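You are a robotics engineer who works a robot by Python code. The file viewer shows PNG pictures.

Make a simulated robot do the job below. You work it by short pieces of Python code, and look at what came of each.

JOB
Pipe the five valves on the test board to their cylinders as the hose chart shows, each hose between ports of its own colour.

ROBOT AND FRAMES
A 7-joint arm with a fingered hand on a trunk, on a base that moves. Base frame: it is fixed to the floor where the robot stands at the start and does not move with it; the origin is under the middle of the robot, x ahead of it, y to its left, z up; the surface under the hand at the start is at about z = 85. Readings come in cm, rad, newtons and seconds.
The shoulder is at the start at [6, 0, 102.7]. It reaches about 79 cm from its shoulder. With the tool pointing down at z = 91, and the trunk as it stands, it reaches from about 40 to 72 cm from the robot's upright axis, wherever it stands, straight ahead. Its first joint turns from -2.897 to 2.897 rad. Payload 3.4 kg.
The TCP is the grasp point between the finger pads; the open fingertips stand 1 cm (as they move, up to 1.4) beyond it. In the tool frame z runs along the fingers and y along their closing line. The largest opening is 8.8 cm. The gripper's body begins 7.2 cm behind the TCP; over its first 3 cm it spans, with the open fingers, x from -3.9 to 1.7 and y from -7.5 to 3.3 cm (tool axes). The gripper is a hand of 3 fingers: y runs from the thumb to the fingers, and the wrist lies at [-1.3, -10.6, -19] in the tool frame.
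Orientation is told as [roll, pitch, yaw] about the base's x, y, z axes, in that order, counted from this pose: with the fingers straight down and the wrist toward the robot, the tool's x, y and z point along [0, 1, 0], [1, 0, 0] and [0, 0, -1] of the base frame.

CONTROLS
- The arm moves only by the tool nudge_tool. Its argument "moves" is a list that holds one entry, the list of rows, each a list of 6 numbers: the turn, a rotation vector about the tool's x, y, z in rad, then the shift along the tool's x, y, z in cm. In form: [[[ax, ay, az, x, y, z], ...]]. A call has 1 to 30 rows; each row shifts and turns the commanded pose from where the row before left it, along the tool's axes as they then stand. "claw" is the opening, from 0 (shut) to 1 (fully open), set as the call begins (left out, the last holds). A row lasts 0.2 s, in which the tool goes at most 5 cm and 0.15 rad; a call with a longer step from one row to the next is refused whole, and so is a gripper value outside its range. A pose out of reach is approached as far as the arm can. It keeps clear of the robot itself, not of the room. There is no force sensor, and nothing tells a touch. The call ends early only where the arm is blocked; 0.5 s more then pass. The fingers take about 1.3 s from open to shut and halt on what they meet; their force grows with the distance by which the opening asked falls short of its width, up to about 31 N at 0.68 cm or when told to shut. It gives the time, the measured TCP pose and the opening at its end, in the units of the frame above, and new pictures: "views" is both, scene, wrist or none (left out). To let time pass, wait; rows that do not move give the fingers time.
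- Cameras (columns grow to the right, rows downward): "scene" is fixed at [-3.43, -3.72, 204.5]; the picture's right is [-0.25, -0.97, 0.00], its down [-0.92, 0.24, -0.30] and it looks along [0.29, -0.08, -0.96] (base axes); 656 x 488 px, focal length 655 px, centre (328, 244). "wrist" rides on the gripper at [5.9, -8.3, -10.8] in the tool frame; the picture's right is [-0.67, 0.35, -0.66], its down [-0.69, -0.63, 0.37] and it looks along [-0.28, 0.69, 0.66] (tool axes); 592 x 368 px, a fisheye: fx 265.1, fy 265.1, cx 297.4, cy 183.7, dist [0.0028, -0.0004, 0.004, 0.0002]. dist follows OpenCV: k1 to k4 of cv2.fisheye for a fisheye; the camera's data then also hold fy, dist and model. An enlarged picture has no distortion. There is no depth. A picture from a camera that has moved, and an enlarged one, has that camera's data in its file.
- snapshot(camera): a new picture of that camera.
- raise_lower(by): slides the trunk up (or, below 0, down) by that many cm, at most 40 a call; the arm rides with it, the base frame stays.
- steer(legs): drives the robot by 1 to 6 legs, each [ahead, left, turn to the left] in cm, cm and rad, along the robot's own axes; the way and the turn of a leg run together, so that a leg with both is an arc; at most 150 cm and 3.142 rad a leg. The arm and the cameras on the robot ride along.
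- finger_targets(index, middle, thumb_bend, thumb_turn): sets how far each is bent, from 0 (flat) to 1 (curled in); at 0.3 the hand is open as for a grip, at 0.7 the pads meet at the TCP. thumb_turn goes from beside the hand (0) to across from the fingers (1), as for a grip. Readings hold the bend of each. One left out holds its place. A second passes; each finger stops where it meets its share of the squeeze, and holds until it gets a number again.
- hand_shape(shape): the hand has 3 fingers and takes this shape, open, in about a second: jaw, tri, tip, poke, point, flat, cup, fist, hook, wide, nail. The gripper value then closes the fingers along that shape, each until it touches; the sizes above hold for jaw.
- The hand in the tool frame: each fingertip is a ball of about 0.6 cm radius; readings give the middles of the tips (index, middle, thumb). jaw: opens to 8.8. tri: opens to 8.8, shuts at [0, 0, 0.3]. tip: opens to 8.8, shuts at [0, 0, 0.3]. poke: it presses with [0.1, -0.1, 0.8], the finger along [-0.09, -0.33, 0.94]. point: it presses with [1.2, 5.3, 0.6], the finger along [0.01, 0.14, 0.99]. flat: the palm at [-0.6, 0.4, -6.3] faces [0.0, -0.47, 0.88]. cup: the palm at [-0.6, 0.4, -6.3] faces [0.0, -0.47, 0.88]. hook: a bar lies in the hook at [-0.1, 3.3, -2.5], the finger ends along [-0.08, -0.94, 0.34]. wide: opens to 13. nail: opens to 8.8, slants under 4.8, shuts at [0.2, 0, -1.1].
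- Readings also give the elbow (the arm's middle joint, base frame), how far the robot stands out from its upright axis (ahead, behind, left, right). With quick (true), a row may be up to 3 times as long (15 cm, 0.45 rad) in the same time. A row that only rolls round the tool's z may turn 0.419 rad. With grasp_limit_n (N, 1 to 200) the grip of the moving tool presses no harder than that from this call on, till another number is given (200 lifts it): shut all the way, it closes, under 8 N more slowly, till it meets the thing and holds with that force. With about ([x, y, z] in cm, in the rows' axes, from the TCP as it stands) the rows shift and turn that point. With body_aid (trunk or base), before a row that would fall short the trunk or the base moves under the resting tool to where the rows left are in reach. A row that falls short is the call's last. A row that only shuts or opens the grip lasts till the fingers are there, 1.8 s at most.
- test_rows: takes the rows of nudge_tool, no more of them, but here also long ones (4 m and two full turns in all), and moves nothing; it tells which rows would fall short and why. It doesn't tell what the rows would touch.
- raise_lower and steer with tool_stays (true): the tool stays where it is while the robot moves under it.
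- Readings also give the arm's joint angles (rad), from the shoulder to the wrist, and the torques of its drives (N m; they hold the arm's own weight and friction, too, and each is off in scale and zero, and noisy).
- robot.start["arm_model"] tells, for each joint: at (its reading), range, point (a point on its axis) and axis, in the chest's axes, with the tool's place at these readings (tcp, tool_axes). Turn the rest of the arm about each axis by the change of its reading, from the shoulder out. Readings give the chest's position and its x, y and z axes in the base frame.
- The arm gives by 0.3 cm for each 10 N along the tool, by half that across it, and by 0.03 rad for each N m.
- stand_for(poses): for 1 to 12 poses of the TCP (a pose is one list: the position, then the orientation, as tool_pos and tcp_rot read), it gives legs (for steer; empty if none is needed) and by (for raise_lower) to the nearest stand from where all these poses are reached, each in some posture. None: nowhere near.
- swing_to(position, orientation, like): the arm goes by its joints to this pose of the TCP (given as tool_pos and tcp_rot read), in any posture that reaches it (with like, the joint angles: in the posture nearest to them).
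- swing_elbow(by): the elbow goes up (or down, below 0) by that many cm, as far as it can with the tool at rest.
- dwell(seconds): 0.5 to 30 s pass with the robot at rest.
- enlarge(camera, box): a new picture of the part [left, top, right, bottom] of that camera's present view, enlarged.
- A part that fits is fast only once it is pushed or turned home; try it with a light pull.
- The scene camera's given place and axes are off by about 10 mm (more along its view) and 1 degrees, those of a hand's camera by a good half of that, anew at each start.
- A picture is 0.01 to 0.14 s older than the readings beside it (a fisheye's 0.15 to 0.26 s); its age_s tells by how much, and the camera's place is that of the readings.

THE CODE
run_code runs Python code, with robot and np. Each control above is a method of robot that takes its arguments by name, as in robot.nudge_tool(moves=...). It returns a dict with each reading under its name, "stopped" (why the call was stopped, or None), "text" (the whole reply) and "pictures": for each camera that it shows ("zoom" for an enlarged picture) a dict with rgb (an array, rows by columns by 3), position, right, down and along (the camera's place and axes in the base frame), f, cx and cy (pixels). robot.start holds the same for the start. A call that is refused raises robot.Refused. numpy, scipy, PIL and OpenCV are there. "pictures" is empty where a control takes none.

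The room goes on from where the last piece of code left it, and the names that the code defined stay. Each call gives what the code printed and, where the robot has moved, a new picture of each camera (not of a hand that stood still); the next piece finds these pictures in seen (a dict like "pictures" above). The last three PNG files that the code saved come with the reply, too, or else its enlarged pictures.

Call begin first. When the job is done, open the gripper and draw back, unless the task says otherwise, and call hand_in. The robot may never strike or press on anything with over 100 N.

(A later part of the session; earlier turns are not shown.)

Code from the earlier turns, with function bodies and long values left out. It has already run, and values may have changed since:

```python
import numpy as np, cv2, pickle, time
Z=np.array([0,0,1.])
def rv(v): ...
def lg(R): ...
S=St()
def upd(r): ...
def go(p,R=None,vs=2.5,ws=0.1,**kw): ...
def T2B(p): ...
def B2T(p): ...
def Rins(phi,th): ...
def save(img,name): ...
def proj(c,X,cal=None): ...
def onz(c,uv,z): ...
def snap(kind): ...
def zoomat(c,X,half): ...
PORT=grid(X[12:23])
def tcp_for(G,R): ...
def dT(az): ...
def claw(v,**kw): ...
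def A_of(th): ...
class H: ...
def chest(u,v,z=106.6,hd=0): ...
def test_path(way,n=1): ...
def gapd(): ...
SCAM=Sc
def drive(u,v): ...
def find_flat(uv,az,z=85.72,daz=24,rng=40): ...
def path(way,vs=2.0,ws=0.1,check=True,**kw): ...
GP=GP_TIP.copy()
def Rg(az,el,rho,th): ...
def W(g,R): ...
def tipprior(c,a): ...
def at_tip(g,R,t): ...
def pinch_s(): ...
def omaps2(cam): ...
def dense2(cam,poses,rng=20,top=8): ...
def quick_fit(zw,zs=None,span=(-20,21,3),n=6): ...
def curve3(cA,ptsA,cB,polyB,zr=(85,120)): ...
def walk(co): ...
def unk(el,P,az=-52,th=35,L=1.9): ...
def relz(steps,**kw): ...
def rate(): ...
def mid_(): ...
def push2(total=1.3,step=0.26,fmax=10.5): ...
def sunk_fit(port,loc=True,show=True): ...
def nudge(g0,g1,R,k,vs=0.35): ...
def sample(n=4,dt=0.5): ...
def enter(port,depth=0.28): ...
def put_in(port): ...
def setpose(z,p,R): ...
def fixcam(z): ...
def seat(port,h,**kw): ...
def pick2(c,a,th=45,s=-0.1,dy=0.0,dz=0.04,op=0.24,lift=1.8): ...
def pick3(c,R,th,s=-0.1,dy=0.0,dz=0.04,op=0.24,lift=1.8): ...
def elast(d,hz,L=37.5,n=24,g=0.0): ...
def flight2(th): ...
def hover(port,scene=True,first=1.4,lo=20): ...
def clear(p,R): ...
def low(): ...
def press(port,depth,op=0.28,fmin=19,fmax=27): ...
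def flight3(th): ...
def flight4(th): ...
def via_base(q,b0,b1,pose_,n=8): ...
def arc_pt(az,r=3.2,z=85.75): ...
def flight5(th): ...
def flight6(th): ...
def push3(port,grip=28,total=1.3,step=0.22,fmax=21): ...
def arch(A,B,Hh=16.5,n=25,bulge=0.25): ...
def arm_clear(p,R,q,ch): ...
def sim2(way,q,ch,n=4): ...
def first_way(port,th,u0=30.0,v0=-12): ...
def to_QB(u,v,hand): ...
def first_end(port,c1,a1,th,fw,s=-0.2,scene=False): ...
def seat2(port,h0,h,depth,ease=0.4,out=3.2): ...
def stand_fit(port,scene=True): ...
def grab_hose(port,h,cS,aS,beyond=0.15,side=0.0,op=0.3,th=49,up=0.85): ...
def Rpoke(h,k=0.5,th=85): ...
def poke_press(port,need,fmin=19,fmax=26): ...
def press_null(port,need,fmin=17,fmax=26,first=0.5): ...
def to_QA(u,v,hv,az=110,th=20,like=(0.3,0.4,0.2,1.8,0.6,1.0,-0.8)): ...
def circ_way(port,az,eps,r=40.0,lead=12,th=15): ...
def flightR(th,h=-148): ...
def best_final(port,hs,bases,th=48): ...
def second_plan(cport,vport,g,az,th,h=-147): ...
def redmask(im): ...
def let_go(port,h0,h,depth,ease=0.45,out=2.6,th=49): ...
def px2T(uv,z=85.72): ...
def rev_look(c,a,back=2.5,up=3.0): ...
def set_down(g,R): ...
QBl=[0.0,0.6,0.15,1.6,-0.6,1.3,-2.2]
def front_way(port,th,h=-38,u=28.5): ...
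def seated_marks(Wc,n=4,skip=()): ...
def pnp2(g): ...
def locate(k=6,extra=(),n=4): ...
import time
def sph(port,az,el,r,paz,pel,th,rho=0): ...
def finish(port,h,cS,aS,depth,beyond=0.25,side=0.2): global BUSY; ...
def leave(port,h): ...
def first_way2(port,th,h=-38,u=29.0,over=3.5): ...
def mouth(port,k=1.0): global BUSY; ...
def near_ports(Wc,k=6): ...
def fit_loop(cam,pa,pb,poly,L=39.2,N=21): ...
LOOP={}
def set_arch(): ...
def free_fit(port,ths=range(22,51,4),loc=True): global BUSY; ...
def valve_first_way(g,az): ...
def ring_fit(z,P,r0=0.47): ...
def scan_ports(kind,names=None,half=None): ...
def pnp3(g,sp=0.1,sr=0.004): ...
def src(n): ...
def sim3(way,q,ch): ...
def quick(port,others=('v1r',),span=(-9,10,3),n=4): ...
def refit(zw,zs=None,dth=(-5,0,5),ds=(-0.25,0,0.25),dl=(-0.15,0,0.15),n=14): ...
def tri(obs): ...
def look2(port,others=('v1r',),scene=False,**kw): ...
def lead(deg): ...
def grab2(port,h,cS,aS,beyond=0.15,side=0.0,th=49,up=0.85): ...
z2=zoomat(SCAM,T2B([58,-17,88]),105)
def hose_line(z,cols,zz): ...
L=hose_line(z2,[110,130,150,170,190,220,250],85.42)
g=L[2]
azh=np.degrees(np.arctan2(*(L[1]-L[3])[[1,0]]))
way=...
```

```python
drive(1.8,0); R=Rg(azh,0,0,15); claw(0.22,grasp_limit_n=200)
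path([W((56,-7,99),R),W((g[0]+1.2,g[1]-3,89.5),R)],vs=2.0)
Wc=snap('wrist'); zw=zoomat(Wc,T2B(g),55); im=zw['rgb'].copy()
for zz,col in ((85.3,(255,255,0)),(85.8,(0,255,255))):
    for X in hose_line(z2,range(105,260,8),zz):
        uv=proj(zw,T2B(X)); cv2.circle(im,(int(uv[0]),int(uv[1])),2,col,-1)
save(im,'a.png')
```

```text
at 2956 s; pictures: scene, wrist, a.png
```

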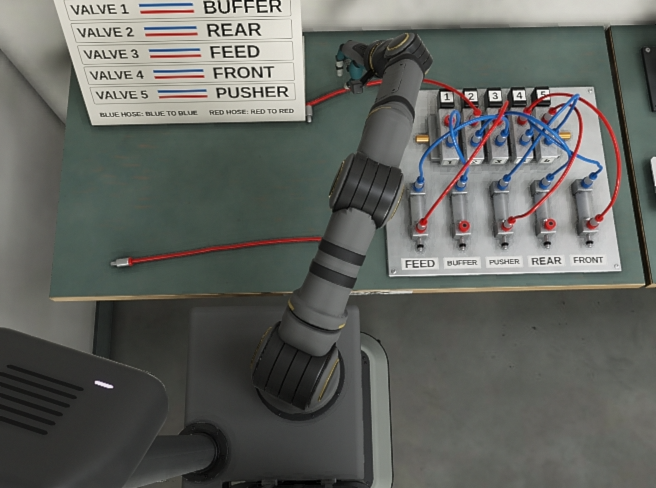

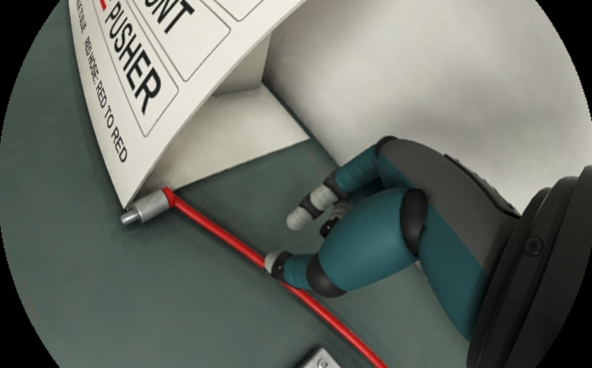

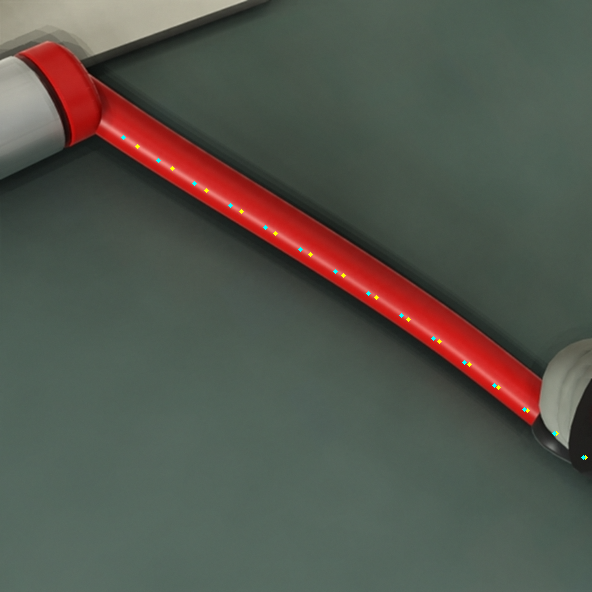

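```python
G=np.array([g[0]+0.1,g[1]+0.05,85.66])
path([W(G+[0.2,-0.4,1.6],R)],vs=1.0); go(tcp_for(T2B(G),R),R,vs=0.5); print(B2T(S.p-tcp_for(T2B(G),R)))
claw(0,grasp_limit_n=7); print(gapd(),mid_())
go(S.p+Z*1.5-dT(azh)*0.8,R,vs=0.6); print(gapd())
save(zoomat(snap('wrist'),S.p+S.R@GP,50)['rgb'],'a.png')
```

```text
[ 0.117 -0.025  0.12 ]
0.9922701245124737 [ 0.115 -0.285  0.37 ]
1.002297361066066
at 2961 s; pictures: scene, wrist, a.png
```

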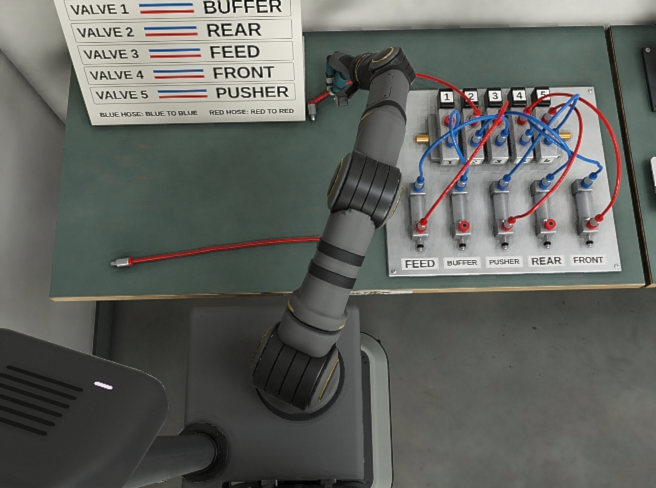

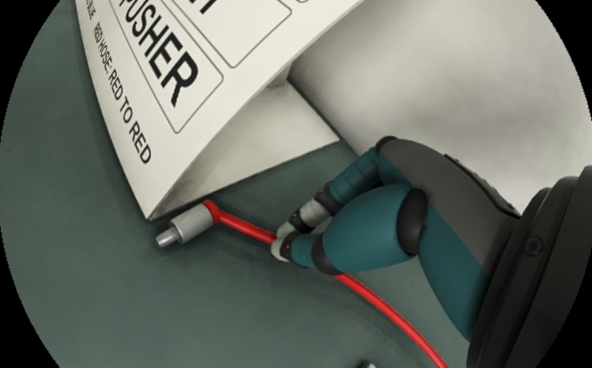

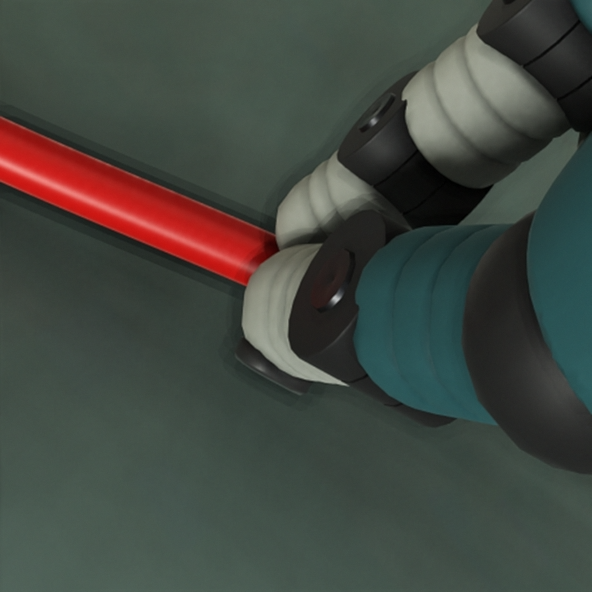

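```python
claw(0,grasp_limit_n=9)
way=[W((63,-8.0,91),Rg(105,0,0,15)),W((56,-4.5,94),Rg(92,0,0,15)),W((50,-1.5,94),Rg(97,0,0,15)),W((46,-0.8,92.5),Rg(104,0,0,15))]
sim2([(S.p,S.R)]+way,S.q,(S.cp,None)); path(way,vs=1.0,ws=0.06); print(gapd())
```

```text
[63.7 -7.  87.4] q [ 0.46  1.03  0.23  1.17  0.64  0.74 -1.15] err 0.00 fore 5.9 hand 7.6 chart 3.9
[63.  -8.1 91.3] q [ 0.47  0.86  0.21  1.33  0.68  0.66 -1.04] err 0.00 fore 6.1 hand 6.6 chart 5.5
[56.  -4.6 94.3] q [ 0.54  0.48  0.31  1.89  0.87  0.36 -1.02] err 0.00 fore 6.8 hand 6.7 chart 3.2
[50.  -1.6 94.3] q [ 0.71  0.32  0.49  2.15  1.05  0.34 -1.28] err 0.00 fore 9.0 hand 9.0 chart 6.9
[46.  -0.9 92.8] q [ 0.84  0.3   0.57  2.27  1.16  0.4  -1.54] err 0.00 fore 9.0 hand 9.0 chart 9.0
1.1025878649794765
at 2967 s; pictures: scene, wrist
```

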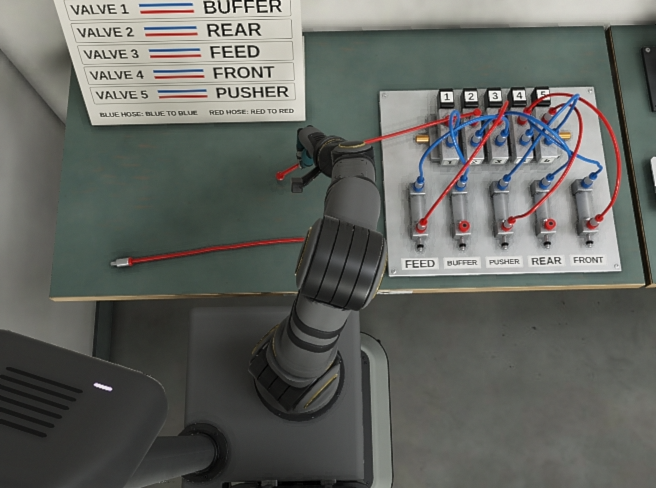

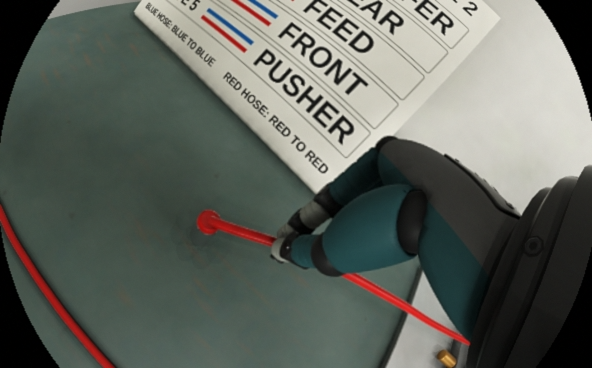

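```python
Rl=Rg(106,0,0,15)
path([W((45.5,-0.6,89.8),Rl),W((45.7,-1.8,88.6),Rl),W((46.1,-3.3,87.2),Rl),W((46.5,-4.5,86.1),Rl)],vs=0.5,ws=0.06); print(gapd())
```

```text
0.8351047838445186
at 2975 s; pictures: scene, wrist
```

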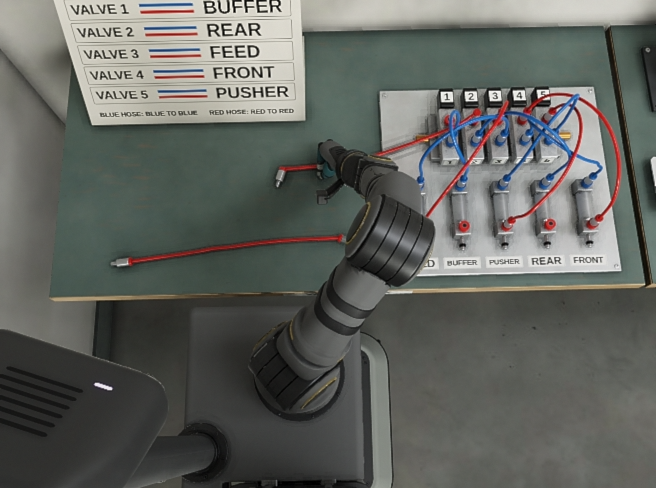

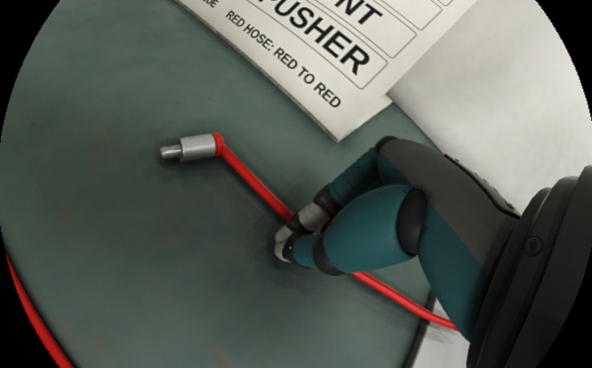

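```python
go(S.p+Z*3-dT(20)*0.6,S.R,vs=0.8); claw(0.24,grasp_limit_n=200); go(S.p+Z*7,S.R,vs=2.0)
uv=px2T((279,177)); c,a,_,v=find_flat(uv,165,rng=50,daz=24); save(H.find,'a.png')
th=48
for hh in (-35,-45,-55):
    R=Rins(hh,th); p=tcp_for(T2B([33.9,-45.7,93.0]),R)
    for b in ((-20,-17),(-12,-20),(-16,-26)):
        print(hh,b,sim3([(p,R),(p,R)],QBl,chest(b[0],b[1],110)))
for k,Y in LOOP.items():
    print(k,np.round(np.array([B2T(y) for y in Y[[2,4,6,8,10,12,14,16,18]]]),0).tolist())
```

```text
plug [46.146  3.459 85.72 ] az 162.0 score 0.76
-35 (-20, -17) (np.float64(0.36), np.float64(0.01), np.float64(1.7), 9, array([ 1.47,  1.01,  0.98,  1.63,  0.2 ,  0.36, -2.37]))
-35 (-12, -20) (np.float64(0.26), np.float64(0.02), np.float64(1.7), 9, array([ 1.84,  0.98,  1.17,  2.01,  0.06,  0.26, -2.35]))
-35 (-16, -26) (np.float64(0.09), np.float64(0.01), np.float64(1.7), 9, array([ 1.65,  0.93,  1.16,  2.07,  0.1 ,  0.09, -2.24]))
-45 (-20, -17) (np.float64(0.15), np.float64(0.01), np.float64(1.0), 9, array([ 1.46,  0.96,  0.98,  1.74,  0.19,  0.15, -2.21]))
-45 (-12, -20) (np.float64(0.06), np.float64(0.01), np.float64(1.0), 9, array([ 1.82,  0.91,  1.17,  2.11,  0.1 ,  0.06, -2.22]))
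-45 (-16, -26) (np.float64(0.11), np.float64(0.02), np.float64(1.0), 9, array([ 1.6 ,  0.84,  1.13,  2.14,  0.17, -0.11, -2.12]))
-55 (-20, -17) (np.float64(0.03), np.float64(0.0), np.float64(0.2), 9, array([ 1.39,  0.87,  0.91,  1.81,  0.19, -0.03, -2.01]))
-55 (-12, -20) (np.float64(0.14), np.float64(0.01), np.float64(0.2), 9, array([ 1.77,  0.82,  1.14,  2.18,  0.17, -0.14, -2.1 ]))
-55 (-16, -26) (np.float64(0.28), np.float64(0.0), np.float64(0.2), 9, array([ 1.46,  0.7 ,  1.04,  2.19,  0.17, -0.28, -1.86]))
('v1b', 'c2b') [[50.0, -28.0, 99.0], [50.0, -28.0, 103.0], [49.0, -27.0, 106.0], [46.0, -25.0, 109.0], [43.0, -25.0, 110.0], [40.0, -27.0, 108.0], [39.0, -28.0, 105.0], [40.0, -29.0, 101.0], [41.0, -30.0, 97.0]]
('v3b', 'c1b') [[50.0, -37.0, 99.0], [49.0, -36.0, 102.0], [48.0, -34.0, 106.0], [47.0, -32.0, 108.0], [45.0, -28.0, 109.0], [44.0, -25.0, 108.0], [43.0, -22.0, 105.0], [42.0, -22.0, 101.0], [42.0, -22.0, 97.0]]
('v2b', 'c4b') [[50.0, -33.0, 99.0], [49.0, -34.0, 102.0], [48.0, -35.0, 106.0], [46.0, -37.0, 109.0], [44.0, -40.0, 109.0], [42.0, -43.0, 108.0], [41.0, -45.0, 105.0], [41.0, -46.0, 101.0], [42.0, -46.0, 97.0]]
('v5b', 'c3b') [[50.0, -48.0, 99.0], [51.0, -48.0, 103.0], [51.0, -47.0, 106.0], [49.0, -45.0, 109.0], [46.0, -42.0, 110.0], [44.0, -40.0, 108.0], [42.0, -39.0, 105.0], [42.0, -38.0, 101.0], [42.0, -38.0, 97.0]]
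('v4b', 'c5b') [[50.0, -41.0, 98.0], [49.0, -40.0, 102.0], [46.0, -40.0, 105.0], [43.0, -41.0, 107.0], [41.0, -43.0, 108.0], [39.0, -47.0, 107.0], [40.0, -50.0, 104.0], [40.0, -52.0, 101.0], [41.0, -53.0, 97.0]]
('v5r', 'c3r') [[53.0, -47.0, 99.0], [51.0, -47.0, 102.0], [49.0, -47.0, 105.0], [45.0, -47.0, 107.0], [42.0, -46.0, 107.0], [38.0, -44.0, 106.0], [36.0, -42.0, 104.0], [34.0, -41.0, 101.0], [34.0, -39.0, 97.0]]
('v4r', 'c5r') [[54.0, -43.0, 99.0], [53.0, -45.0, 102.0], [52.0, -47.0, 105.0], [49.0, -49.0, 107.0], [46.0, -51.0, 107.0], [42.0, -52.0, 106.0], [39.0, -53.0, 104.0], [36.0, -54.0, 101.0], [35.0, -54.0, 97.0]]
('v3r', 'c1r') [[54.0, -38.0, 99.0], [52.0, -37.0, 102.0], [50.0, -35.0, 105.0], [46.0, -33.0, 106.0], [43.0, -31.0, 106.0], [40.0, -29.0, 105.0], [38.0, -26.0, 103.0], [36.0, -24.0, 101.0], [34.0, -23.0, 97.0]]
at 2981 s; pictures: scene, wrist, a.png
```

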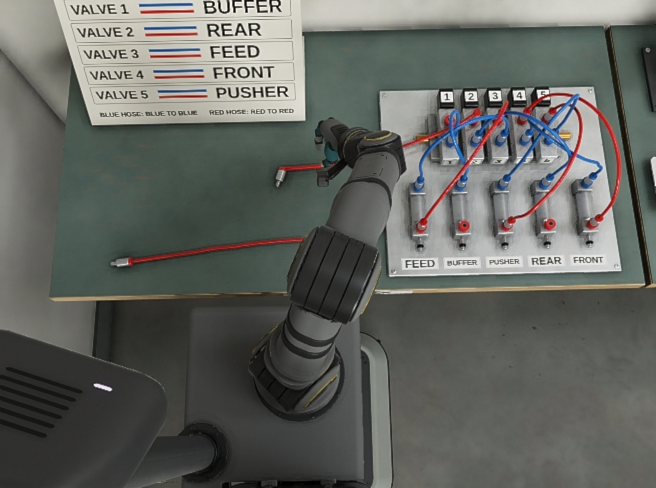

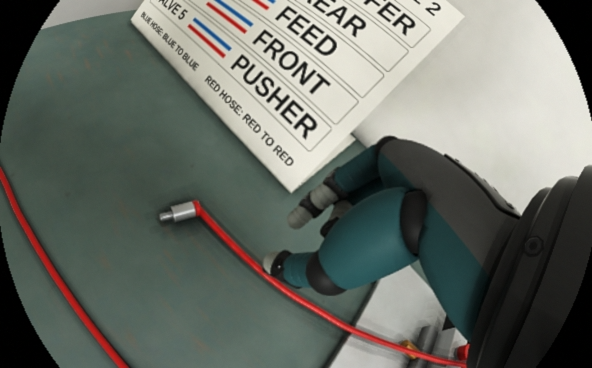

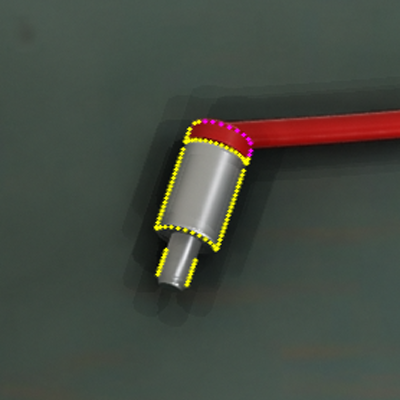

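```python
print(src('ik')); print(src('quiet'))
th=48
def simb(way,q,verbose=True,n=6):
    (p,R),b=way[0]; q=np.array(q,float); m6=9; em=0; jm=9; fm=9; lo=np.array(robot.start['arm_model']['range'])
    for (p1,R1),b1 in way:
        w=lg(R.T@R1); f=hd=9; e1=0; dq=0
        for t in np.linspace(0,1,n+1)[1:]:
            bb=np.array(b)+(np.array(b1)-b)*t; q0=q
            q,e,fo,ha=arm_clear(p+(p1-p)*t,R@rv(w*t),q,chest(*bb)); f=min(f,fo); hd=min(hd,ha); e1=max(e1,e); dq=max(dq,abs(q-q0).max())
            jm=min(jm,(q-lo[:,0]).min(),(lo[:,1]-q).min())
        em=max(em,e1); fm=min(fm,f)
        if verbose: print(np.round(B2T(p1+R1@GP),1),b1,'q',np.round(q,2),'err %.2f step %.2f fore %.1f hand %.1f chart %.1f L %.1f'%(e1,dq,f,hd,clear(p1,R1),np.linalg.norm(p1+R1@(GP-1.4*A_of(th))-PORT['v2r']-Z*2.7)))
        p,R,b=p1,R1,b1
    return em,jm,fm,q
b0=(1.8,0,110)
for b1 in ((-18,-18,110),(-18,-18,100)):
  way=[((S.p,S.R),b0),(W((47,0,96),Rg(130,0,0,30)),b0),(W((46.1,3.5,85.8),Rg(162,0,0,th)),b0),(W((45,3,90),Rg(125,0,0,th)),b0),(W((45,0,103),Rg(110,15,0,th)),b0),(W((44,-6,116),Rg(112,35,-10,th)),b0),(W((43,-17,127),Rg(125,50,-25,th)),(-8,-8,110)),
     (W((39,-31,129),Rg(165,50,-55,th)),b1),(W((33,-41,123),Rg(200,30,-65,th)),b1),(W((29,-45,113),Rg(215,0,-70,th)),b1),(W((30,-46,103),Rg(220,-50,-72,th)),b1),(W((33.9,-45.7,95),Rins(-32,th)),b1)]
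  print(simb(way,S.q))
```

```text
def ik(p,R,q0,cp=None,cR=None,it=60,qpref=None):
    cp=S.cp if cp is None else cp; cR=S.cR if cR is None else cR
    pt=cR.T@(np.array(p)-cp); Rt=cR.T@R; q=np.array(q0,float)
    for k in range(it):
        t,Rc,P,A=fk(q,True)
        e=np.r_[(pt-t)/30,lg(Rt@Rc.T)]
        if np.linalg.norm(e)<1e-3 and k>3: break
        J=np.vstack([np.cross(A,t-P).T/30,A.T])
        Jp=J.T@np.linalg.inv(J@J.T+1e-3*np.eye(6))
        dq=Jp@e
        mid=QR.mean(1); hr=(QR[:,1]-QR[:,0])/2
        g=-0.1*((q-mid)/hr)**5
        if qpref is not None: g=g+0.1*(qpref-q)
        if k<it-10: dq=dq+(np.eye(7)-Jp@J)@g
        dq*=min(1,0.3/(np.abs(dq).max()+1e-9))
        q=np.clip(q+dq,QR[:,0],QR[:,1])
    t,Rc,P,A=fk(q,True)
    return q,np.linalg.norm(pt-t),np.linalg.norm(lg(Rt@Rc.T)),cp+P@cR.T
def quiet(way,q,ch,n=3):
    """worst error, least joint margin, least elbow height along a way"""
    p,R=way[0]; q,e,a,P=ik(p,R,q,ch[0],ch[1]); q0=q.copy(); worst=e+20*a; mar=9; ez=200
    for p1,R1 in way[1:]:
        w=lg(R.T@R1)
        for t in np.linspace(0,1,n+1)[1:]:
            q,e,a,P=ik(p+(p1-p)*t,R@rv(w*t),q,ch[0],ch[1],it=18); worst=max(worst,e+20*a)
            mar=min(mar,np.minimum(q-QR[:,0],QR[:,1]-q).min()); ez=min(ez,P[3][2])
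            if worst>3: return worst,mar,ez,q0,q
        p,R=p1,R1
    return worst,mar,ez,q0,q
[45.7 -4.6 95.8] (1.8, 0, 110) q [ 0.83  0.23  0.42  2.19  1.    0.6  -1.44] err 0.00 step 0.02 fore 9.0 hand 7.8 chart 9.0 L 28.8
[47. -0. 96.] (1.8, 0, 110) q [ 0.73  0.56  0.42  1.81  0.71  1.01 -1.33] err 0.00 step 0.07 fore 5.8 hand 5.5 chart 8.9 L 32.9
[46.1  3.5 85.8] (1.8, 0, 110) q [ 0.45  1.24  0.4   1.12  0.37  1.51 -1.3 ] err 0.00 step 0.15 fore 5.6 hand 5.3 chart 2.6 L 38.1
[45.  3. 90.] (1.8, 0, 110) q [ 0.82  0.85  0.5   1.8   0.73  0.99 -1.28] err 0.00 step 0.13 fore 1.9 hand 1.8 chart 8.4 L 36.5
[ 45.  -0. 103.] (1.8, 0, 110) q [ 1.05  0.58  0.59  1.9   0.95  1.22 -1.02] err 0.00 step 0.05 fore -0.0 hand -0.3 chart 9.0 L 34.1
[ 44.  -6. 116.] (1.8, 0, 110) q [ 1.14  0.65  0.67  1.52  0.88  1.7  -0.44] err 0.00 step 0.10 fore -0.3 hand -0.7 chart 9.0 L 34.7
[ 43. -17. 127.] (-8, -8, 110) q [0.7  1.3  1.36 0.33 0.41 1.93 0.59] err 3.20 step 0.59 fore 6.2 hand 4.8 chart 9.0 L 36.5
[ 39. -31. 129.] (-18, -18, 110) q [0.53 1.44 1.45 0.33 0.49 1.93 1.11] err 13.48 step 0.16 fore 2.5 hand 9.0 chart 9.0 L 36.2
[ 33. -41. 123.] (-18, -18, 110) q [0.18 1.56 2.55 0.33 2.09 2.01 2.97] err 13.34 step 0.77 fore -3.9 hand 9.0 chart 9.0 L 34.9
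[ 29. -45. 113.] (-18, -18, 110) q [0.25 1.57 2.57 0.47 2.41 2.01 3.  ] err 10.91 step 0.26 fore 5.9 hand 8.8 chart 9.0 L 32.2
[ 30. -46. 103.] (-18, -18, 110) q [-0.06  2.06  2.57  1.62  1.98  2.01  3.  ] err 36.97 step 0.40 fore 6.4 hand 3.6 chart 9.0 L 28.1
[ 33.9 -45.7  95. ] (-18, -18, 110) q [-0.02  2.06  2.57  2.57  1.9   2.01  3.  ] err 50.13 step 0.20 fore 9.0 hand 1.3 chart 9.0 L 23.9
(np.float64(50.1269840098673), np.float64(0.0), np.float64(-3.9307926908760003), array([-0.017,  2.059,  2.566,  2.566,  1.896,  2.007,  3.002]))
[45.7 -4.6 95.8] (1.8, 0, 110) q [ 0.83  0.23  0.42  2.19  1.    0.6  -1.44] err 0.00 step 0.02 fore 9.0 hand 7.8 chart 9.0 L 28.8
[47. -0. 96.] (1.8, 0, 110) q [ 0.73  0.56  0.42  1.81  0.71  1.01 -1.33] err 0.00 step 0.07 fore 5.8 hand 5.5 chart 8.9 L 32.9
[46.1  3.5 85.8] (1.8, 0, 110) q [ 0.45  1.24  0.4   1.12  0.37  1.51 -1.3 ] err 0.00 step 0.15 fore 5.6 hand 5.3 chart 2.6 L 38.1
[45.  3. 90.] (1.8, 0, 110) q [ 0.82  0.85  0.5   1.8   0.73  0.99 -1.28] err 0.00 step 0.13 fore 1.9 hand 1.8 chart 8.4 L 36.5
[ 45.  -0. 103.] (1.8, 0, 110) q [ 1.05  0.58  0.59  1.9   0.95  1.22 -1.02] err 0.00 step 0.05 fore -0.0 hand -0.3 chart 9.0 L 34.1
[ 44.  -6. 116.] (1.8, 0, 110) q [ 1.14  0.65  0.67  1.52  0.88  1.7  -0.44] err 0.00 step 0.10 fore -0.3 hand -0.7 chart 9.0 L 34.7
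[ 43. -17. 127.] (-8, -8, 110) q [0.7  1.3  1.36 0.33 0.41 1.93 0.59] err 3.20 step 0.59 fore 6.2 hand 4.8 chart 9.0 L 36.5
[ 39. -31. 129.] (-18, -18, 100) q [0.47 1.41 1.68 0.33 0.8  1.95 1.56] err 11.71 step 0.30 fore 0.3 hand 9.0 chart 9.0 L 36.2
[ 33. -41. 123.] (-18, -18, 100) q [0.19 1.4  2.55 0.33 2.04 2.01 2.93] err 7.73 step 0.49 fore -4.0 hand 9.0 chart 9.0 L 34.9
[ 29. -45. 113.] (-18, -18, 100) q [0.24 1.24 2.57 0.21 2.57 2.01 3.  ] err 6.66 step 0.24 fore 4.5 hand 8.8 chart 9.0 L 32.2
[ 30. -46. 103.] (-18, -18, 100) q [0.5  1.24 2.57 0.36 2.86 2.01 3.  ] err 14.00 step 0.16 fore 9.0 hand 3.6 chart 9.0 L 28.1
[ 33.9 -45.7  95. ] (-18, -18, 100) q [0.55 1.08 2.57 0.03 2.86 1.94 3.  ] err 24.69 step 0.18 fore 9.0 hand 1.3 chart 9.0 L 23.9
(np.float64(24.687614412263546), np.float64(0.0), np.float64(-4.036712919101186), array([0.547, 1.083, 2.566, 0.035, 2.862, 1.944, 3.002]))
at 2981 s; pictures: none, as the robot has not moved
```

```python
th=51
for b1 in ((-18,-18,110),(-20,-22,102),(-12,-16,102)):
  way=[((S.p,S.R),b0),(W((47,0,96),Rg(130,0,0,30)),b0),(W((46.1,3.5,85.8),Rg(162,0,0,th)),b0),(W((46,3,93),Rg(155,0,0,th)),b0),(W((47,1,106),Rg(145,0,0,th)),b0),(W((47,-6,120),Rg(135,5,0,th)),b0),(W((44,-21,128.5),Rg(125,0,0,th)),(-4,-14,110)),
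     (W((38,-34,128),Rg(125,-5,0,th)),(-10,b1[1],110)),(W((31,-42,119),Rg(130,-20,0,th)),(b1[0],b1[1],110)),(W((29,-45,108),Rg(140,-50,0,th)),b1),(W((31,-45.5,100),Rg(145,-75,0,th)),b1),(W((33.9,-45.7,95),Rins(-32,th)),b1)]
  print(simb(way,S.q))
```

```text
[45.7 -4.6 95.8] (1.8, 0, 110) q [ 0.83  0.23  0.42  2.19  1.    0.6  -1.44] err 0.00 step 0.02 fore 9.0 hand 7.8 chart 9.0 L 28.8
[47. -0. 96.] (1.8, 0, 110) q [ 0.73  0.56  0.42  1.81  0.71  1.01 -1.33] err 0.00 step 0.07 fore 5.8 hand 5.5 chart 8.9 L 33.0
[46.1  3.5 85.8] (1.8, 0, 110) q [ 0.44  1.29  0.4   1.05  0.37  1.56 -1.27] err 0.00 step 0.17 fore 5.5 hand 5.2 chart 2.2 L 38.1
[46.  3. 93.] (1.8, 0, 110) q [ 0.57  1.06  0.48  1.27  0.42  1.51 -1.17] err 0.00 step 0.05 fore 6.7 hand 9.0 chart 5.3 L 36.4
[ 47.   1. 106.] (1.8, 0, 110) q [ 0.74  0.79  0.6   1.32  0.53  1.6  -0.94] err 0.00 step 0.05 fore 7.1 hand 8.5 chart 8.2 L 35.9
[ 47.  -6. 120.] (1.8, 0, 110) q [ 0.89  0.78  0.74  0.95  0.59  1.89 -0.56] err 0.00 step 0.10 fore 9.0 hand 9.0 chart 9.0 L 36.9
[ 44.  -21.  128.5] (-4, -14, 110) q [ 0.67  0.96  0.96  0.23  0.33  2.01 -0.16] err 0.58 step 0.26 fore 9.0 hand 9.0 chart 9.0 L 36.8
[ 38. -34. 128.] (-10, -18, 110) q [ 0.72  1.05  1.32  0.06 -0.11  2.01 -0.25] err 3.14 step 0.18 fore 9.0 hand 9.0 chart 9.0 L 36.9
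[ 31. -42. 119.] (-18, -18, 110) q [ 0.78  1.15  1.28  0.06 -0.34  2.01 -0.74] err 3.41 step 0.08 fore 9.0 hand 9.0 chart 9.0 L 34.8
[ 29. -45. 108.] (-18, -18, 110) q [-2.86  1.64  1.85  0.03  0.43  2.01 -2.52] err 96.94 step 3.54 fore 9.0 hand 7.6 chart 9.0 L 31.0
[ 31.  -45.5 100. ] (-18, -18, 110) q [-2.86  1.71  1.86  0.03  0.32  2.01 -2.78] err 100.16 step 0.84 fore 9.0 hand 2.6 chart 9.0 L 27.0
[ 33.9 -45.7  95. ] (-18, -18, 110) q [-2.86  2.06  1.58  0.03 -0.08  2.01 -3.  ] err 103.40 step 0.70 fore 9.0 hand 1.5 chart 9.0 L 23.9
(np.float64(103.40486049072507), np.float64(0.0), np.float64(5.5496684175039555), array([-2.862,  2.059,  1.578,  0.035, -0.075,  2.007, -3.002]))
[45.7 -4.6 95.8] (1.8, 0, 110) q [ 0.83  0.23  0.42  2.19  1.    0.6  -1.44] err 0.00 step 0.02 fore 9.0 hand 7.8 chart 9.0 L 28.8
[47. -0. 96.] (1.8, 0, 110) q [ 0.73  0.56  0.42  1.81  0.71  1.01 -1.33] err 0.00 step 0.07 fore 5.8 hand 5.5 chart 8.9 L 33.0
[46.1  3.5 85.8] (1.8, 0, 110) q [ 0.44  1.29  0.4   1.05  0.37  1.56 -1.27] err 0.00 step 0.17 fore 5.5 hand 5.2 chart 2.2 L 38.1
[46.  3. 93.] (1.8, 0, 110) q [ 0.57  1.06  0.48  1.27  0.42  1.51 -1.17] err 0.00 step 0.05 fore 6.7 hand 9.0 chart 5.3 L 36.4
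[ 47.   1. 106.] (1.8, 0, 110) q [ 0.74  0.79  0.6   1.32  0.53  1.6  -0.94] err 0.00 step 0.05 fore 7.1 hand 8.5 chart 8.2 L 35.9
[ 47.  -6. 120.] (1.8, 0, 110) q [ 0.89  0.78  0.74  0.95  0.59  1.89 -0.56] err 0.00 step 0.10 fore 9.0 hand 9.0 chart 9.0 L 36.9
[ 44.  -21.  128.5] (-4, -14, 110) q [ 0.67  0.96  0.96  0.23  0.33  2.01 -0.16] err 0.58 step 0.26 fore 9.0 hand 9.0 chart 9.0 L 36.8
[ 38. -34. 128.] (-10, -22, 110) q [ 0.72  1.01  1.28  0.16 -0.04  2.01 -0.22] err 1.80 step 0.15 fore 9.0 hand 9.0 chart 9.0 L 36.9
[ 31. -42. 119.] (-20, -22, 110) q [ 0.76  1.12  1.2   0.16 -0.24  2.01 -0.68] err 3.30 step 0.08 fore 9.0 hand 9.0 chart 9.0 L 34.8
[ 29. -45. 108.] (-20, -22, 102) q [ 1.15  0.86  1.12  0.79 -0.15  1.61 -1.21] err 2.77 step 0.36 fore 9.0 hand 7.6 chart 9.0 L 31.0
[ 31.  -45.5 100. ] (-20, -22, 102) q [ 1.54  0.75  1.26  1.49 -0.11  0.9  -1.61] err 0.00 step 0.16 fore 9.0 hand 2.6 chart 9.0 L 27.0
[ 33.9 -45.7  95. ] (-20, -22, 102) q [ 1.59  0.89  1.29  1.69 -0.21  0.53 -1.82] err 0.00 step 0.06 fore 9.0 hand 1.5 chart 9.0 L 23.9
(np.float64(3.3012641984836937), np.float64(0.0), np.float64(5.5496684175039555), array([ 1.592,  0.893,  1.294,  1.688, -0.212,  0.529, -1.818]))
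[45.7 -4.6 95.8] (1.8, 0, 110) q [ 0.83  0.23  0.42  2.19  1.    0.6  -1.44] err 0.00 step 0.02 fore 9.0 hand 7.8 chart 9.0 L 28.8
[47. -0. 96.] (1.8, 0, 110) q [ 0.73  0.56  0.42  1.81  0.71  1.01 -1.33] err 0.00 step 0.07 fore 5.8 hand 5.5 chart 8.9 L 33.0
[46.1  3.5 85.8] (1.8, 0, 110) q [ 0.44  1.29  0.4   1.05  0.37  1.56 -1.27] err 0.00 step 0.17 fore 5.5 hand 5.2 chart 2.2 L 38.1
[46.  3. 93.] (1.8, 0, 110) q [ 0.57  1.06  0.48  1.27  0.42  1.51 -1.17] err 0.00 step 0.05 fore 6.7 hand 9.0 chart 5.3 L 36.4
[ 47.   1. 106.] (1.8, 0, 110) q [ 0.74  0.79  0.6   1.32  0.53  1.6  -0.94] err 0.00 step 0.05 fore 7.1 hand 8.5 chart 8.2 L 35.9
[ 47.  -6. 120.] (1.8, 0, 110) q [ 0.89  0.78  0.74  0.95  0.59  1.89 -0.56] err 0.00 step 0.10 fore 9.0 hand 9.0 chart 9.0 L 36.9
[ 44.  -21.  128.5] (-4, -14, 110) q [ 0.67  0.96  0.96  0.23  0.33  2.01 -0.16] err 0.58 step 0.26 fore 9.0 hand 9.0 chart 9.0 L 36.8
[ 38. -34. 128.] (-10, -16, 110) q [ 0.75  1.06  1.32  0.07 -0.11  2.01 -0.26] err 3.85 step 0.18 fore 9.0 hand 9.0 chart 9.0 L 36.9
[ 31. -42. 119.] (-12, -16, 110) q [ 0.89  1.13  1.23  0.07 -0.27  2.01 -0.81] err 3.60 step 0.09 fore 9.0 hand 9.0 chart 9.0 L 34.8
[ 29. -45. 108.] (-12, -16, 102) q [ 1.42  0.79  1.11  0.91 -0.06  1.68 -1.39] err 3.34 step 0.34 fore 9.0 hand 7.6 chart 9.0 L 31.0
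[ 31.  -45.5 100. ] (-12, -16, 102) q [ 1.82  0.72  1.28  1.56  0.01  1.02 -1.85] err 0.00 step 0.14 fore 9.0 hand 2.6 chart 9.0 L 27.0
[ 33.9 -45.7  95. ] (-12, -16, 102) q [ 1.89  0.9   1.34  1.75 -0.08  0.67 -2.07] err 0.00 step 0.06 fore 9.0 hand 1.5 chart 9.0 L 23.9
(np.float64(3.8497156155198846), np.float64(0.0), np.float64(5.5496684175039555), array([ 1.885,  0.897,  1.344,  1.752, -0.078,  0.668, -2.075]))
at 2981 s; pictures: none, as the robot has not moved
```

```python
th=51
def mkway(azs,els,b,pick_az=162):
    P=[(47,1,104),(47,-7,119),(44,-21,127.5),(38,-33,127),(31,-41,119),(29,-44.5,108),(31,-45.5,100)]
    return [W((46.1,3.5,85.8),Rg(pick_az,0,0,th))]+[W(p,Rg(az,el,0,th)) for p,az,el in zip(P,azs,els)]+[W((33.9,-45.7,94),Rins(-32,th-5))]
res=[]
t=time.time()
for b in ((-4,-12,110),(-4,-22,110),(-8,-12,110),(-2,-18,104)):
  for azs,els in (((140,120,105,105,120,135,145),(10,25,35,30,5,-40,-72)),((140,115,90,90,110,130,145),(10,25,40,35,10,-35,-72)),((140,115,100,100,110,130,145),(10,30,55,55,25,-25,-70))):
    way=mkway(azs,els,b); r=simb([(w,b) for w in way],[0.44,1.29,0.4,1.05,0.37,1.56,-1.27],verbose=False,n=3)
    print(b,azs,els,np.round(r[:3],2),np.round(r[3],2))
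print(time.time()-t)
```

```text
(-4, -12, 110) (140, 120, 105, 105, 120, 135, 145) (10, 25, 35, 30, 5, -40, -72) [82.64  0.    3.02] [ 2.86  1.87 -1.6   0.03 -2.15 -2.01  3.  ]
(-4, -12, 110) (140, 115, 90, 90, 110, 130, 145) (10, 25, 40, 35, 10, -35, -72) [4.57 0.   3.02] [ 2.16  1.23  1.33  1.88 -0.34  0.62 -2.27]
(-4, -12, 110) (140, 115, 100, 100, 110, 130, 145) (10, 30, 55, 55, 25, -25, -70) [5.52 0.   2.99] [ 2.15  1.2   1.3   1.88 -0.27  0.61 -2.33]
(-4, -22, 110) (140, 120, 105, 105, 120, 135, 145) (10, 25, 35, 30, 5, -40, -72) [111.17   0.     2.93] [-2.86  0.86  1.08  0.03  0.97  1.62  3.  ]
(-4, -22, 110) (140, 115, 90, 90, 110, 130, 145) (10, 25, 40, 35, 10, -35, -72) [111.17   0.     2.93] [-2.86  1.8   0.95  0.03  0.83  2.01  3.  ]
(-4, -22, 110) (140, 115, 100, 100, 110, 130, 145) (10, 30, 55, 55, 25, -25, -70) [111.17   0.     2.93] [-2.86  1.4   2.22  0.03  2.11  1.58  3.  ]
(-8, -12, 110) (140, 120, 105, 105, 120, 135, 145) (10, 25, 35, 30, 5, -40, -72) [4.22 0.   2.94] [ 1.99  1.16  1.24  1.8  -0.19  0.57 -2.34]
(-8, -12, 110) (140, 115, 90, 90, 110, 130, 145) (10, 25, 40, 35, 10, -35, -72) [3.69 0.   2.9 ] [ 1.99  1.18  1.26  1.8  -0.22  0.57 -2.32]
(-8, -12, 110) (140, 115, 100, 100, 110, 130, 145) (10, 30, 55, 55, 25, -25, -70) [4.02 0.   2.37] [ 2.01  1.23  1.3   1.8  -0.33  0.58 -2.23]
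(-2, -18, 104) (140, 120, 105, 105, 120, 135, 145) (10, 25, 35, 30, 5, -40, -72) [2.91 0.   0.82] [ 2.38  1.19  1.58  2.16 -0.47  0.63 -2.  ]
(-2, -18, 104) (140, 115, 90, 90, 110, 130, 145) (10, 25, 40, 35, 10, -35, -72) [0.01 0.   0.82] [ 2.37  0.91  1.47  2.16  0.05  0.58 -2.42]
(-2, -18, 104) (140, 115, 100, 100, 110, 130, 145) (10, 30, 55, 55, 25, -25, -70) [0.36 0.   0.82] [ 2.38  1.22  1.59  2.16 -0.52  0.64 -1.96]
6.907816410064697
at 2981 s; pictures: none, as the robot has not moved
```

```python
def mk2(b0,azH,elH,rhoH,hh=-32,d=(-12,-22)):
    b1=(b0[0]+d[0],b0[1]+d[1],b0[2]); f=lambda t,a,b:a+(b-a)*t
    return [(W((46.1,3.5,85.8),Rg(162,0,0,th)),b0),(W((46.3,3,93),Rg(156,0,0,th)),b0),(W((47,1,105),Rg(f(.35,156,azH),f(.3,0,elH),f(.3,0,rhoH),th)),b0),(W((47,-6,119),Rg(f(.75,156,azH),f(.7,0,elH),f(.7,0,rhoH),th)),b0),
        (W((47,-16,127),Rg(azH,elH,rhoH,th)),b0),(W((47+d[0],-16+d[1],127),Rg(azH,elH,rhoH,th)),b1),(W((30.5,-42,118.5),Rg(f(.25,azH,hh+180),f(.25,elH,-90),f(.25,rhoH,0),th)),b1),
        (W((29,-44.5,108),Rg(f(.6,azH,hh+180),f(.6,elH,-90),f(.6,rhoH,0),th)),b1),(W((31,-45.5,100),Rg(f(.87,azH,hh+180),f(.87,elH,-90),f(.87,rhoH,0),th)),b1),(W((33.9,-45.7,94),Rins(hh,th-5)),b1)]
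t=time.time()
for b0_ in ((-3,-6,104),(-3,-6,110),(-3,-12,106)):
  for azH,elH,rhoH in ((100,35,0),(110,45,0),(120,35,-20),(120,35,20),(90,25,0),(130,30,40)):
    r=simb(mk2(b0_,azH,elH,rhoH),[0.44,1.29,0.4,1.05,0.37,1.56,-1.27],verbose=False,n=3)
    print(b0_,azH,elH,rhoH,np.round(r[:3],2),np.round(r[3],2))
print(time.time()-t)
```

```text
(-3, -6, 104) 100 35 0 [0.01 0.22 3.55] [ 1.76  0.59  1.26  2.14  0.81  0.28 -2.75]
(-3, -6, 104) 110 45 0 [0.01 0.04 2.58] [ 1.8   0.69  1.34  2.14  0.48  0.23 -2.48]
(-3, -6, 104) 120 35 -20 [4.58 0.   4.93] [ 1.84  0.84  1.43  2.14 -0.2   0.21 -1.87]
(-3, -6, 104) 120 35 20 [0.   0.07 2.37] [ 1.81  0.7   1.35  2.14  0.43  0.22 -2.43]
(-3, -6, 104) 90 25 0 [0.01 0.01 4.1 ] [ 1.62  0.44  1.08  2.14  1.15  0.4  -3.  ]
(-3, -6, 104) 130 30 40 [0.01 0.02 1.39] [ 1.82  0.73  1.36  2.14  0.32  0.21 -2.33]
(-3, -6, 110) 100 35 0 [0.01 0.33 3.99] [ 1.71  0.9   1.21  2.15  0.4   0.08 -2.58]
(-3, -6, 110) 110 45 0 [0.01 0.18 3.28] [ 1.72  0.92  1.23  2.15  0.12  0.08 -2.32]
(-3, -6, 110) 120 35 -20 [4.04 0.   5.49] [ 1.75  0.98  1.26  2.15 -0.51  0.09 -1.71]
(-3, -6, 110) 120 35 20 [0.01 0.19 3.06] [ 1.72  0.92  1.23  2.15  0.13  0.08 -2.32]
(-3, -6, 110) 90 25 0 [0.01 0.13 4.38] [ 1.7   0.87  1.19  2.15  0.71  0.1  -2.87]
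(-3, -6, 110) 130 30 40 [0.01 0.12 2.09] [ 1.73  0.93  1.23  2.15  0.05  0.08 -2.25]
(-3, -12, 106) 100 35 0 [1.01 0.   3.17] [ 0.73  0.19  0.26  2.28  1.75  0.56 -3.  ]
(-3, -12, 106) 110 45 0 [0.01 0.15 2.72] [ 1.74  0.73  1.4   2.29  0.89  0.01 -2.85]
(-3, -12, 106) 120 35 -20 [1.75 0.   3.43] [ 1.74  0.74  1.4   2.29 -0.54  0.01 -1.42]
(-3, -12, 106) 120 35 20 [0.   0.28 2.5 ] [ 1.74  0.73  1.4   2.29  0.73  0.01 -2.69]
(-3, -12, 106) 90 25 0 [0.99 0.   3.38] [ 0.6   0.18  0.12  2.28  1.76  0.59 -3.  ]
(-3, -12, 106) 130 30 40 [0.   0.26 1.45] [ 1.74  0.74  1.4   2.29  0.44  0.01 -2.4 ]
3.573113441467285
at 2981 s; pictures: none, as the robot has not moved
```

```python
def mk3(b0,azH,elH,rhoH,hh=-32,d=(-14,-21)):
    w=mk2(b0,azH,elH,rhoH,hh,d); R=Rg(azH,elH,rhoH,th); w[4]=(W((48,-15,127),R),w[4][1]); w[5]=(W((48+d[0],-15+d[1],126.5),R),w[5][1]); return w
for b0_ in ((-4,0,104),(-4,0,100),(-5,-3,102),(-4,3,104)):
  for azH,elH,rhoH in ((100,35,0),(95,35,0),(105,35,10)):
    r=simb(mk3(b0_,azH,elH,rhoH),[0.44,1.29,0.4,1.05,0.37,1.56,-1.27],verbose=False,n=3)
    print(b0_,azH,elH,rhoH,np.round(r[:3],2),np.round(r[3],2))
r=simb(mk3((-4,0,104),100,35,0),[0.44,1.29,0.4,1.05,0.37,1.56,-1.27])
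```

```text
(-4, 0, 104) 100 35 0 [2.78 0.05 3.44] [ 1.7   0.95  1.29  1.83 -0.16  0.38 -2.02]
(-4, 0, 104) 95 35 0 [63.15  0.    3.3 ] [-2.86 -1.47  0.96  2.57  1.91  2.01  3.  ]
(-4, 0, 104) 105 35 10 [61.05  0.    2.75] [-2.86 -1.47  0.96  2.57  1.91  2.01  3.  ]
(-4, 0, 100) 100 35 0 [99.61  0.    3.02] [-2.86  2.    1.74  0.03  0.23  2.01 -2.97]
(-4, 0, 100) 95 35 0 [3.52 0.1  2.97] [ 1.75  0.94  1.41  1.8  -0.31  0.47 -1.83]
(-4, 0, 100) 105 35 10 [4.3  0.1  2.35] [ 1.75  0.93  1.4   1.8  -0.27  0.47 -1.86]
(-5, -3, 102) 100 35 0 [3.27 0.06 2.96] [ 1.69  0.9   1.35  1.87 -0.26  0.35 -1.84]
(-5, -3, 102) 95 35 0 [2.22 0.06 2.93] [ 1.68  0.87  1.33  1.87 -0.15  0.35 -1.92]
(-5, -3, 102) 105 35 10 [2.73 0.   2.26] [ 1.67  0.84  1.31  1.87 -0.09  0.34 -1.97]
(-4, 3, 104) 100 35 0 [4.78 0.03 3.27] [ 1.72  1.08  1.34  1.73 -0.38  0.48 -1.9 ]
(-4, 3, 104) 95 35 0 [101.1    0.     3.14] [ 2.86  2.06 -1.45  0.03 -2.18 -2.01  3.  ]
(-4, 3, 104) 105 35 10 [92.33  0.    2.59] [ 2.86  1.93 -1.68  0.03 -2.24 -2.01  3.  ]
[46.1  3.5 85.8] (-4, 0, 104) q [ 0.3   1.5   0.48  0.4   0.36  1.9  -1.03] err 0.02 step 0.65 fore 8.1 hand 9.0 chart 2.2 L 38.1
[46.3  3.  93. ] (-4, 0, 104) q [ 0.44  1.23  0.57  0.72  0.37  1.79 -0.93] err 0.01 step 0.10 fore 6.4 hand 9.0 chart 4.9 L 36.4
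[ 47.   1. 105.] (-4, 0, 104) q [ 0.68  1.02  0.72  0.9   0.54  1.71 -0.56] err 0.00 step 0.06 fore 4.0 hand 5.1 chart 8.0 L 35.4
[ 47.  -6. 119.] (-4, 0, 104) q [ 0.98  0.86  0.89  0.91  0.74  1.64 -0.15] err 0.00 step 0.07 fore 3.3 hand 4.0 chart 9.0 L 35.9
[ 48. -15. 127.] (-4, 0, 104) q [0.87 1.09 1.   0.24 0.66 1.75 0.3 ] err 0.08 step 0.26 fore 8.8 hand 8.3 chart 9.0 L 36.3
[ 34.  -36.  126.5] (-18, -21, 104) q [0.95 1.08 1.19 0.37 0.51 1.7  0.28] err 0.06 step 0.06 fore 9.0 hand 9.0 chart 9.0 L 37.1
[ 30.5 -42.  118.5] (-18, -21, 104) q [ 1.    1.08  1.22  0.37  0.09  1.89 -0.19] err 2.72 step 0.09 fore 9.0 hand 9.0 chart 9.0 L 34.7
[ 29.  -44.5 108. ] (-18, -21, 104) q [ 1.25  0.86  1.12  0.92 -0.1   1.56 -1.02] err 2.31 step 0.46 fore 9.0 hand 7.1 chart 9.0 L 30.9
[ 31.  -45.5 100. ] (-18, -21, 104) q [ 1.63  0.77  1.29  1.59 -0.14  0.84 -1.58] err 0.00 step 0.14 fore 9.0 hand 2.5 chart 9.0 L 27.0
[ 33.9 -45.7  94. ] (-18, -21, 104) q [ 1.72  1.    1.33  1.83 -0.31  0.39 -1.9 ] err 0.00 step 0.08 fore 9.0 hand 1.6 chart 9.0 L 23.9
at 2981 s; pictures: none, as the robot has not moved
```

```python
def mk4(b0,azH,elH,rhoH,hh=-32,d=(-10,-21)):
    w=mk2(b0,azH,elH,rhoH,hh,d); R=Rg(azH,elH,rhoH,th); w[4]=(W((46.5,-15,127),R),w[4][1]); w[5]=(W((46.5+d[0],-15+d[1],127),R),w[5][1]); return w
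for b0_ in ((1,0,104),(1,0,100),(1,-3,102),(-1,-3,102)):
  for azH,elH,rhoH in ((100,35,0),(90,35,0),(105,35,15)):
    r=simb(mk4(b0_,azH,elH,rhoH),[0.44,1.29,0.4,1.05,0.37,1.56,-1.27],verbose=False,n=3)
    print(b0_,azH,elH,rhoH,np.round(r[:3],2),np.round(r[3],2))
r=simb(mk4((1,-2,103),98,35,0),[0.44,1.29,0.4,1.05,0.37,1.56,-1.27])
```

```text
(1, 0, 104) 100 35 0 [0.01 0.03 3.94] [ 2.03  0.65  1.28  2.11  0.59  0.48 -2.72]
(1, 0, 104) 90 35 0 [0.01 0.08 3.38] [ 1.92  0.5   1.12  2.11  0.87  0.57 -2.92]
(1, 0, 104) 105 35 15 [0.01 0.07 2.77] [ 2.04  0.69  1.31  2.11  0.51  0.46 -2.65]
(1, 0, 100) 100 35 0 [3.07 0.   3.62] [ 2.16  0.92  1.58  2.08 -0.18  0.51 -2.01]
(1, 0, 100) 90 35 0 [0.   0.06 3.23] [ 1.87  0.29  1.03  2.08  1.    0.75 -2.9 ]
(1, 0, 100) 105 35 15 [0.01 0.   2.49] [ 2.16  0.83  1.54  2.08  0.01  0.5  -2.16]
(1, -3, 102) 100 35 0 [0.01 0.   3.78] [ 1.93  0.27  1.14  2.2   1.11  0.67 -3.  ]
(1, -3, 102) 90 35 0 [0.01 0.   3.32] [ 1.92  0.27  1.13  2.2   1.11  0.67 -3.  ]
(1, -3, 102) 105 35 15 [0.01 0.03 2.63] [ 1.98  0.31  1.2   2.2   1.07  0.64 -2.98]
(-1, -3, 102) 100 35 0 [0.01 0.07 3.59] [ 1.92  0.42  1.22  2.14  0.95  0.54 -2.87]
(-1, -3, 102) 90 35 0 [0.01 0.03 3.23] [ 1.75  0.3   1.    2.14  1.12  0.64 -2.98]
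(-1, -3, 102) 105 35 15 [0.01 0.12 2.45] [ 1.97  0.49  1.3   2.14  0.82  0.49 -2.78]
[46.1  3.5 85.8] (1, -2, 103) q [ 0.47  1.14  0.5   1.13  0.37  1.59 -1.14] err 0.00 step 0.16 fore 5.8 hand 9.0 chart 2.2 L 38.1
[46.3  3.  93. ] (1, -2, 103) q [ 0.58  0.96  0.6   1.24  0.42  1.59 -1.02] err 0.00 step 0.03 fore 5.6 hand 9.0 chart 4.9 L 36.4
[ 47.   1. 105.] (1, -2, 103) q [ 0.83  0.75  0.73  1.34  0.65  1.59 -0.68] err 0.00 step 0.06 fore 4.1 hand 4.9 chart 8.1 L 35.4
[ 47.  -6. 119.] (1, -2, 103) q [ 1.19  0.57  0.88  1.33  0.93  1.61 -0.3 ] err 0.00 step 0.07 fore 3.6 hand 3.8 chart 9.0 L 35.9
[ 46.5 -15.  127. ] (1, -2, 103) q [ 1.38  0.64  0.97  1.13  1.    1.61 -0.  ] err 0.00 step 0.06 fore 9.0 hand 8.3 chart 9.0 L 36.6
[ 36.5 -36.  127. ] (-9, -23, 103) q [1.42 0.68 1.07 1.13 0.93 1.57 0.02] err 0.00 step 0.02 fore 9.0 hand 9.0 chart 9.0 L 36.3
[ 30.5 -42.  118.5] (-9, -23, 103) q [ 1.41  0.78  1.08  0.9   0.44  1.86 -0.35] err 0.00 step 0.09 fore 9.0 hand 9.0 chart 9.0 L 34.7
[ 29.  -44.5 108. ] (-9, -23, 103) q [ 1.75  0.53  1.23  1.43  0.17  1.46 -1.19] err 0.00 step 0.14 fore 9.0 hand 7.1 chart 9.0 L 30.9
[ 31.  -45.5 100. ] (-9, -23, 103) q [ 2.16  0.48  1.52  1.94  0.25  0.86 -1.89] err 0.00 step 0.12 fore 9.0 hand 2.5 chart 9.0 L 27.0
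[ 33.9 -45.7  94. ] (-9, -23, 103) q [ 2.14  0.86  1.5   2.17  0.01  0.39 -2.2 ] err 0.00 step 0.08 fore 9.0 hand 1.6 chart 9.0 L 23.9
at 2981 s; pictures: none, as the robot has not moved
```

```python
go(S.p+Z*9,S.R,vs=2.5); upd(robot.raise_lower(by=float(103-S.cp[2]))); drive(1,-2); print(B2T(S.p),B2T(S.cp))
WB=mk4((1,-2,103),98,35,0); wy=[w for w,b in WB]
claw(0.15,grasp_limit_n=200)
path([W((47,0,97),Rg(130,0,0,30)),wy[1]],vs=2.0); print(S.q)
path(wy[2:5],vs=3.0,ws=0.12); print(S.q,B2T(S.cp))
drive(-9,-23); print(B2T(S.p),B2T(S.cp))
print(test_path(wy[6:9]+[W((33.9,-45.7,95),Rins(-32,46))]))
```

```text
[44.911 -6.508 98.3  ] [  0.953  -1.853 102.87 ]
[ 0.506  0.937  0.494  1.229  0.489  1.611 -1.052]
[ 1.096  0.503  0.457  1.134  1.297  1.759 -0.079] [  1.023  -2.135 102.89 ]
[ 36.245 -36.156 126.92 ] [ -9.09  -22.941 102.87 ]
True
at 2995 s; pictures: scene, wrist
```

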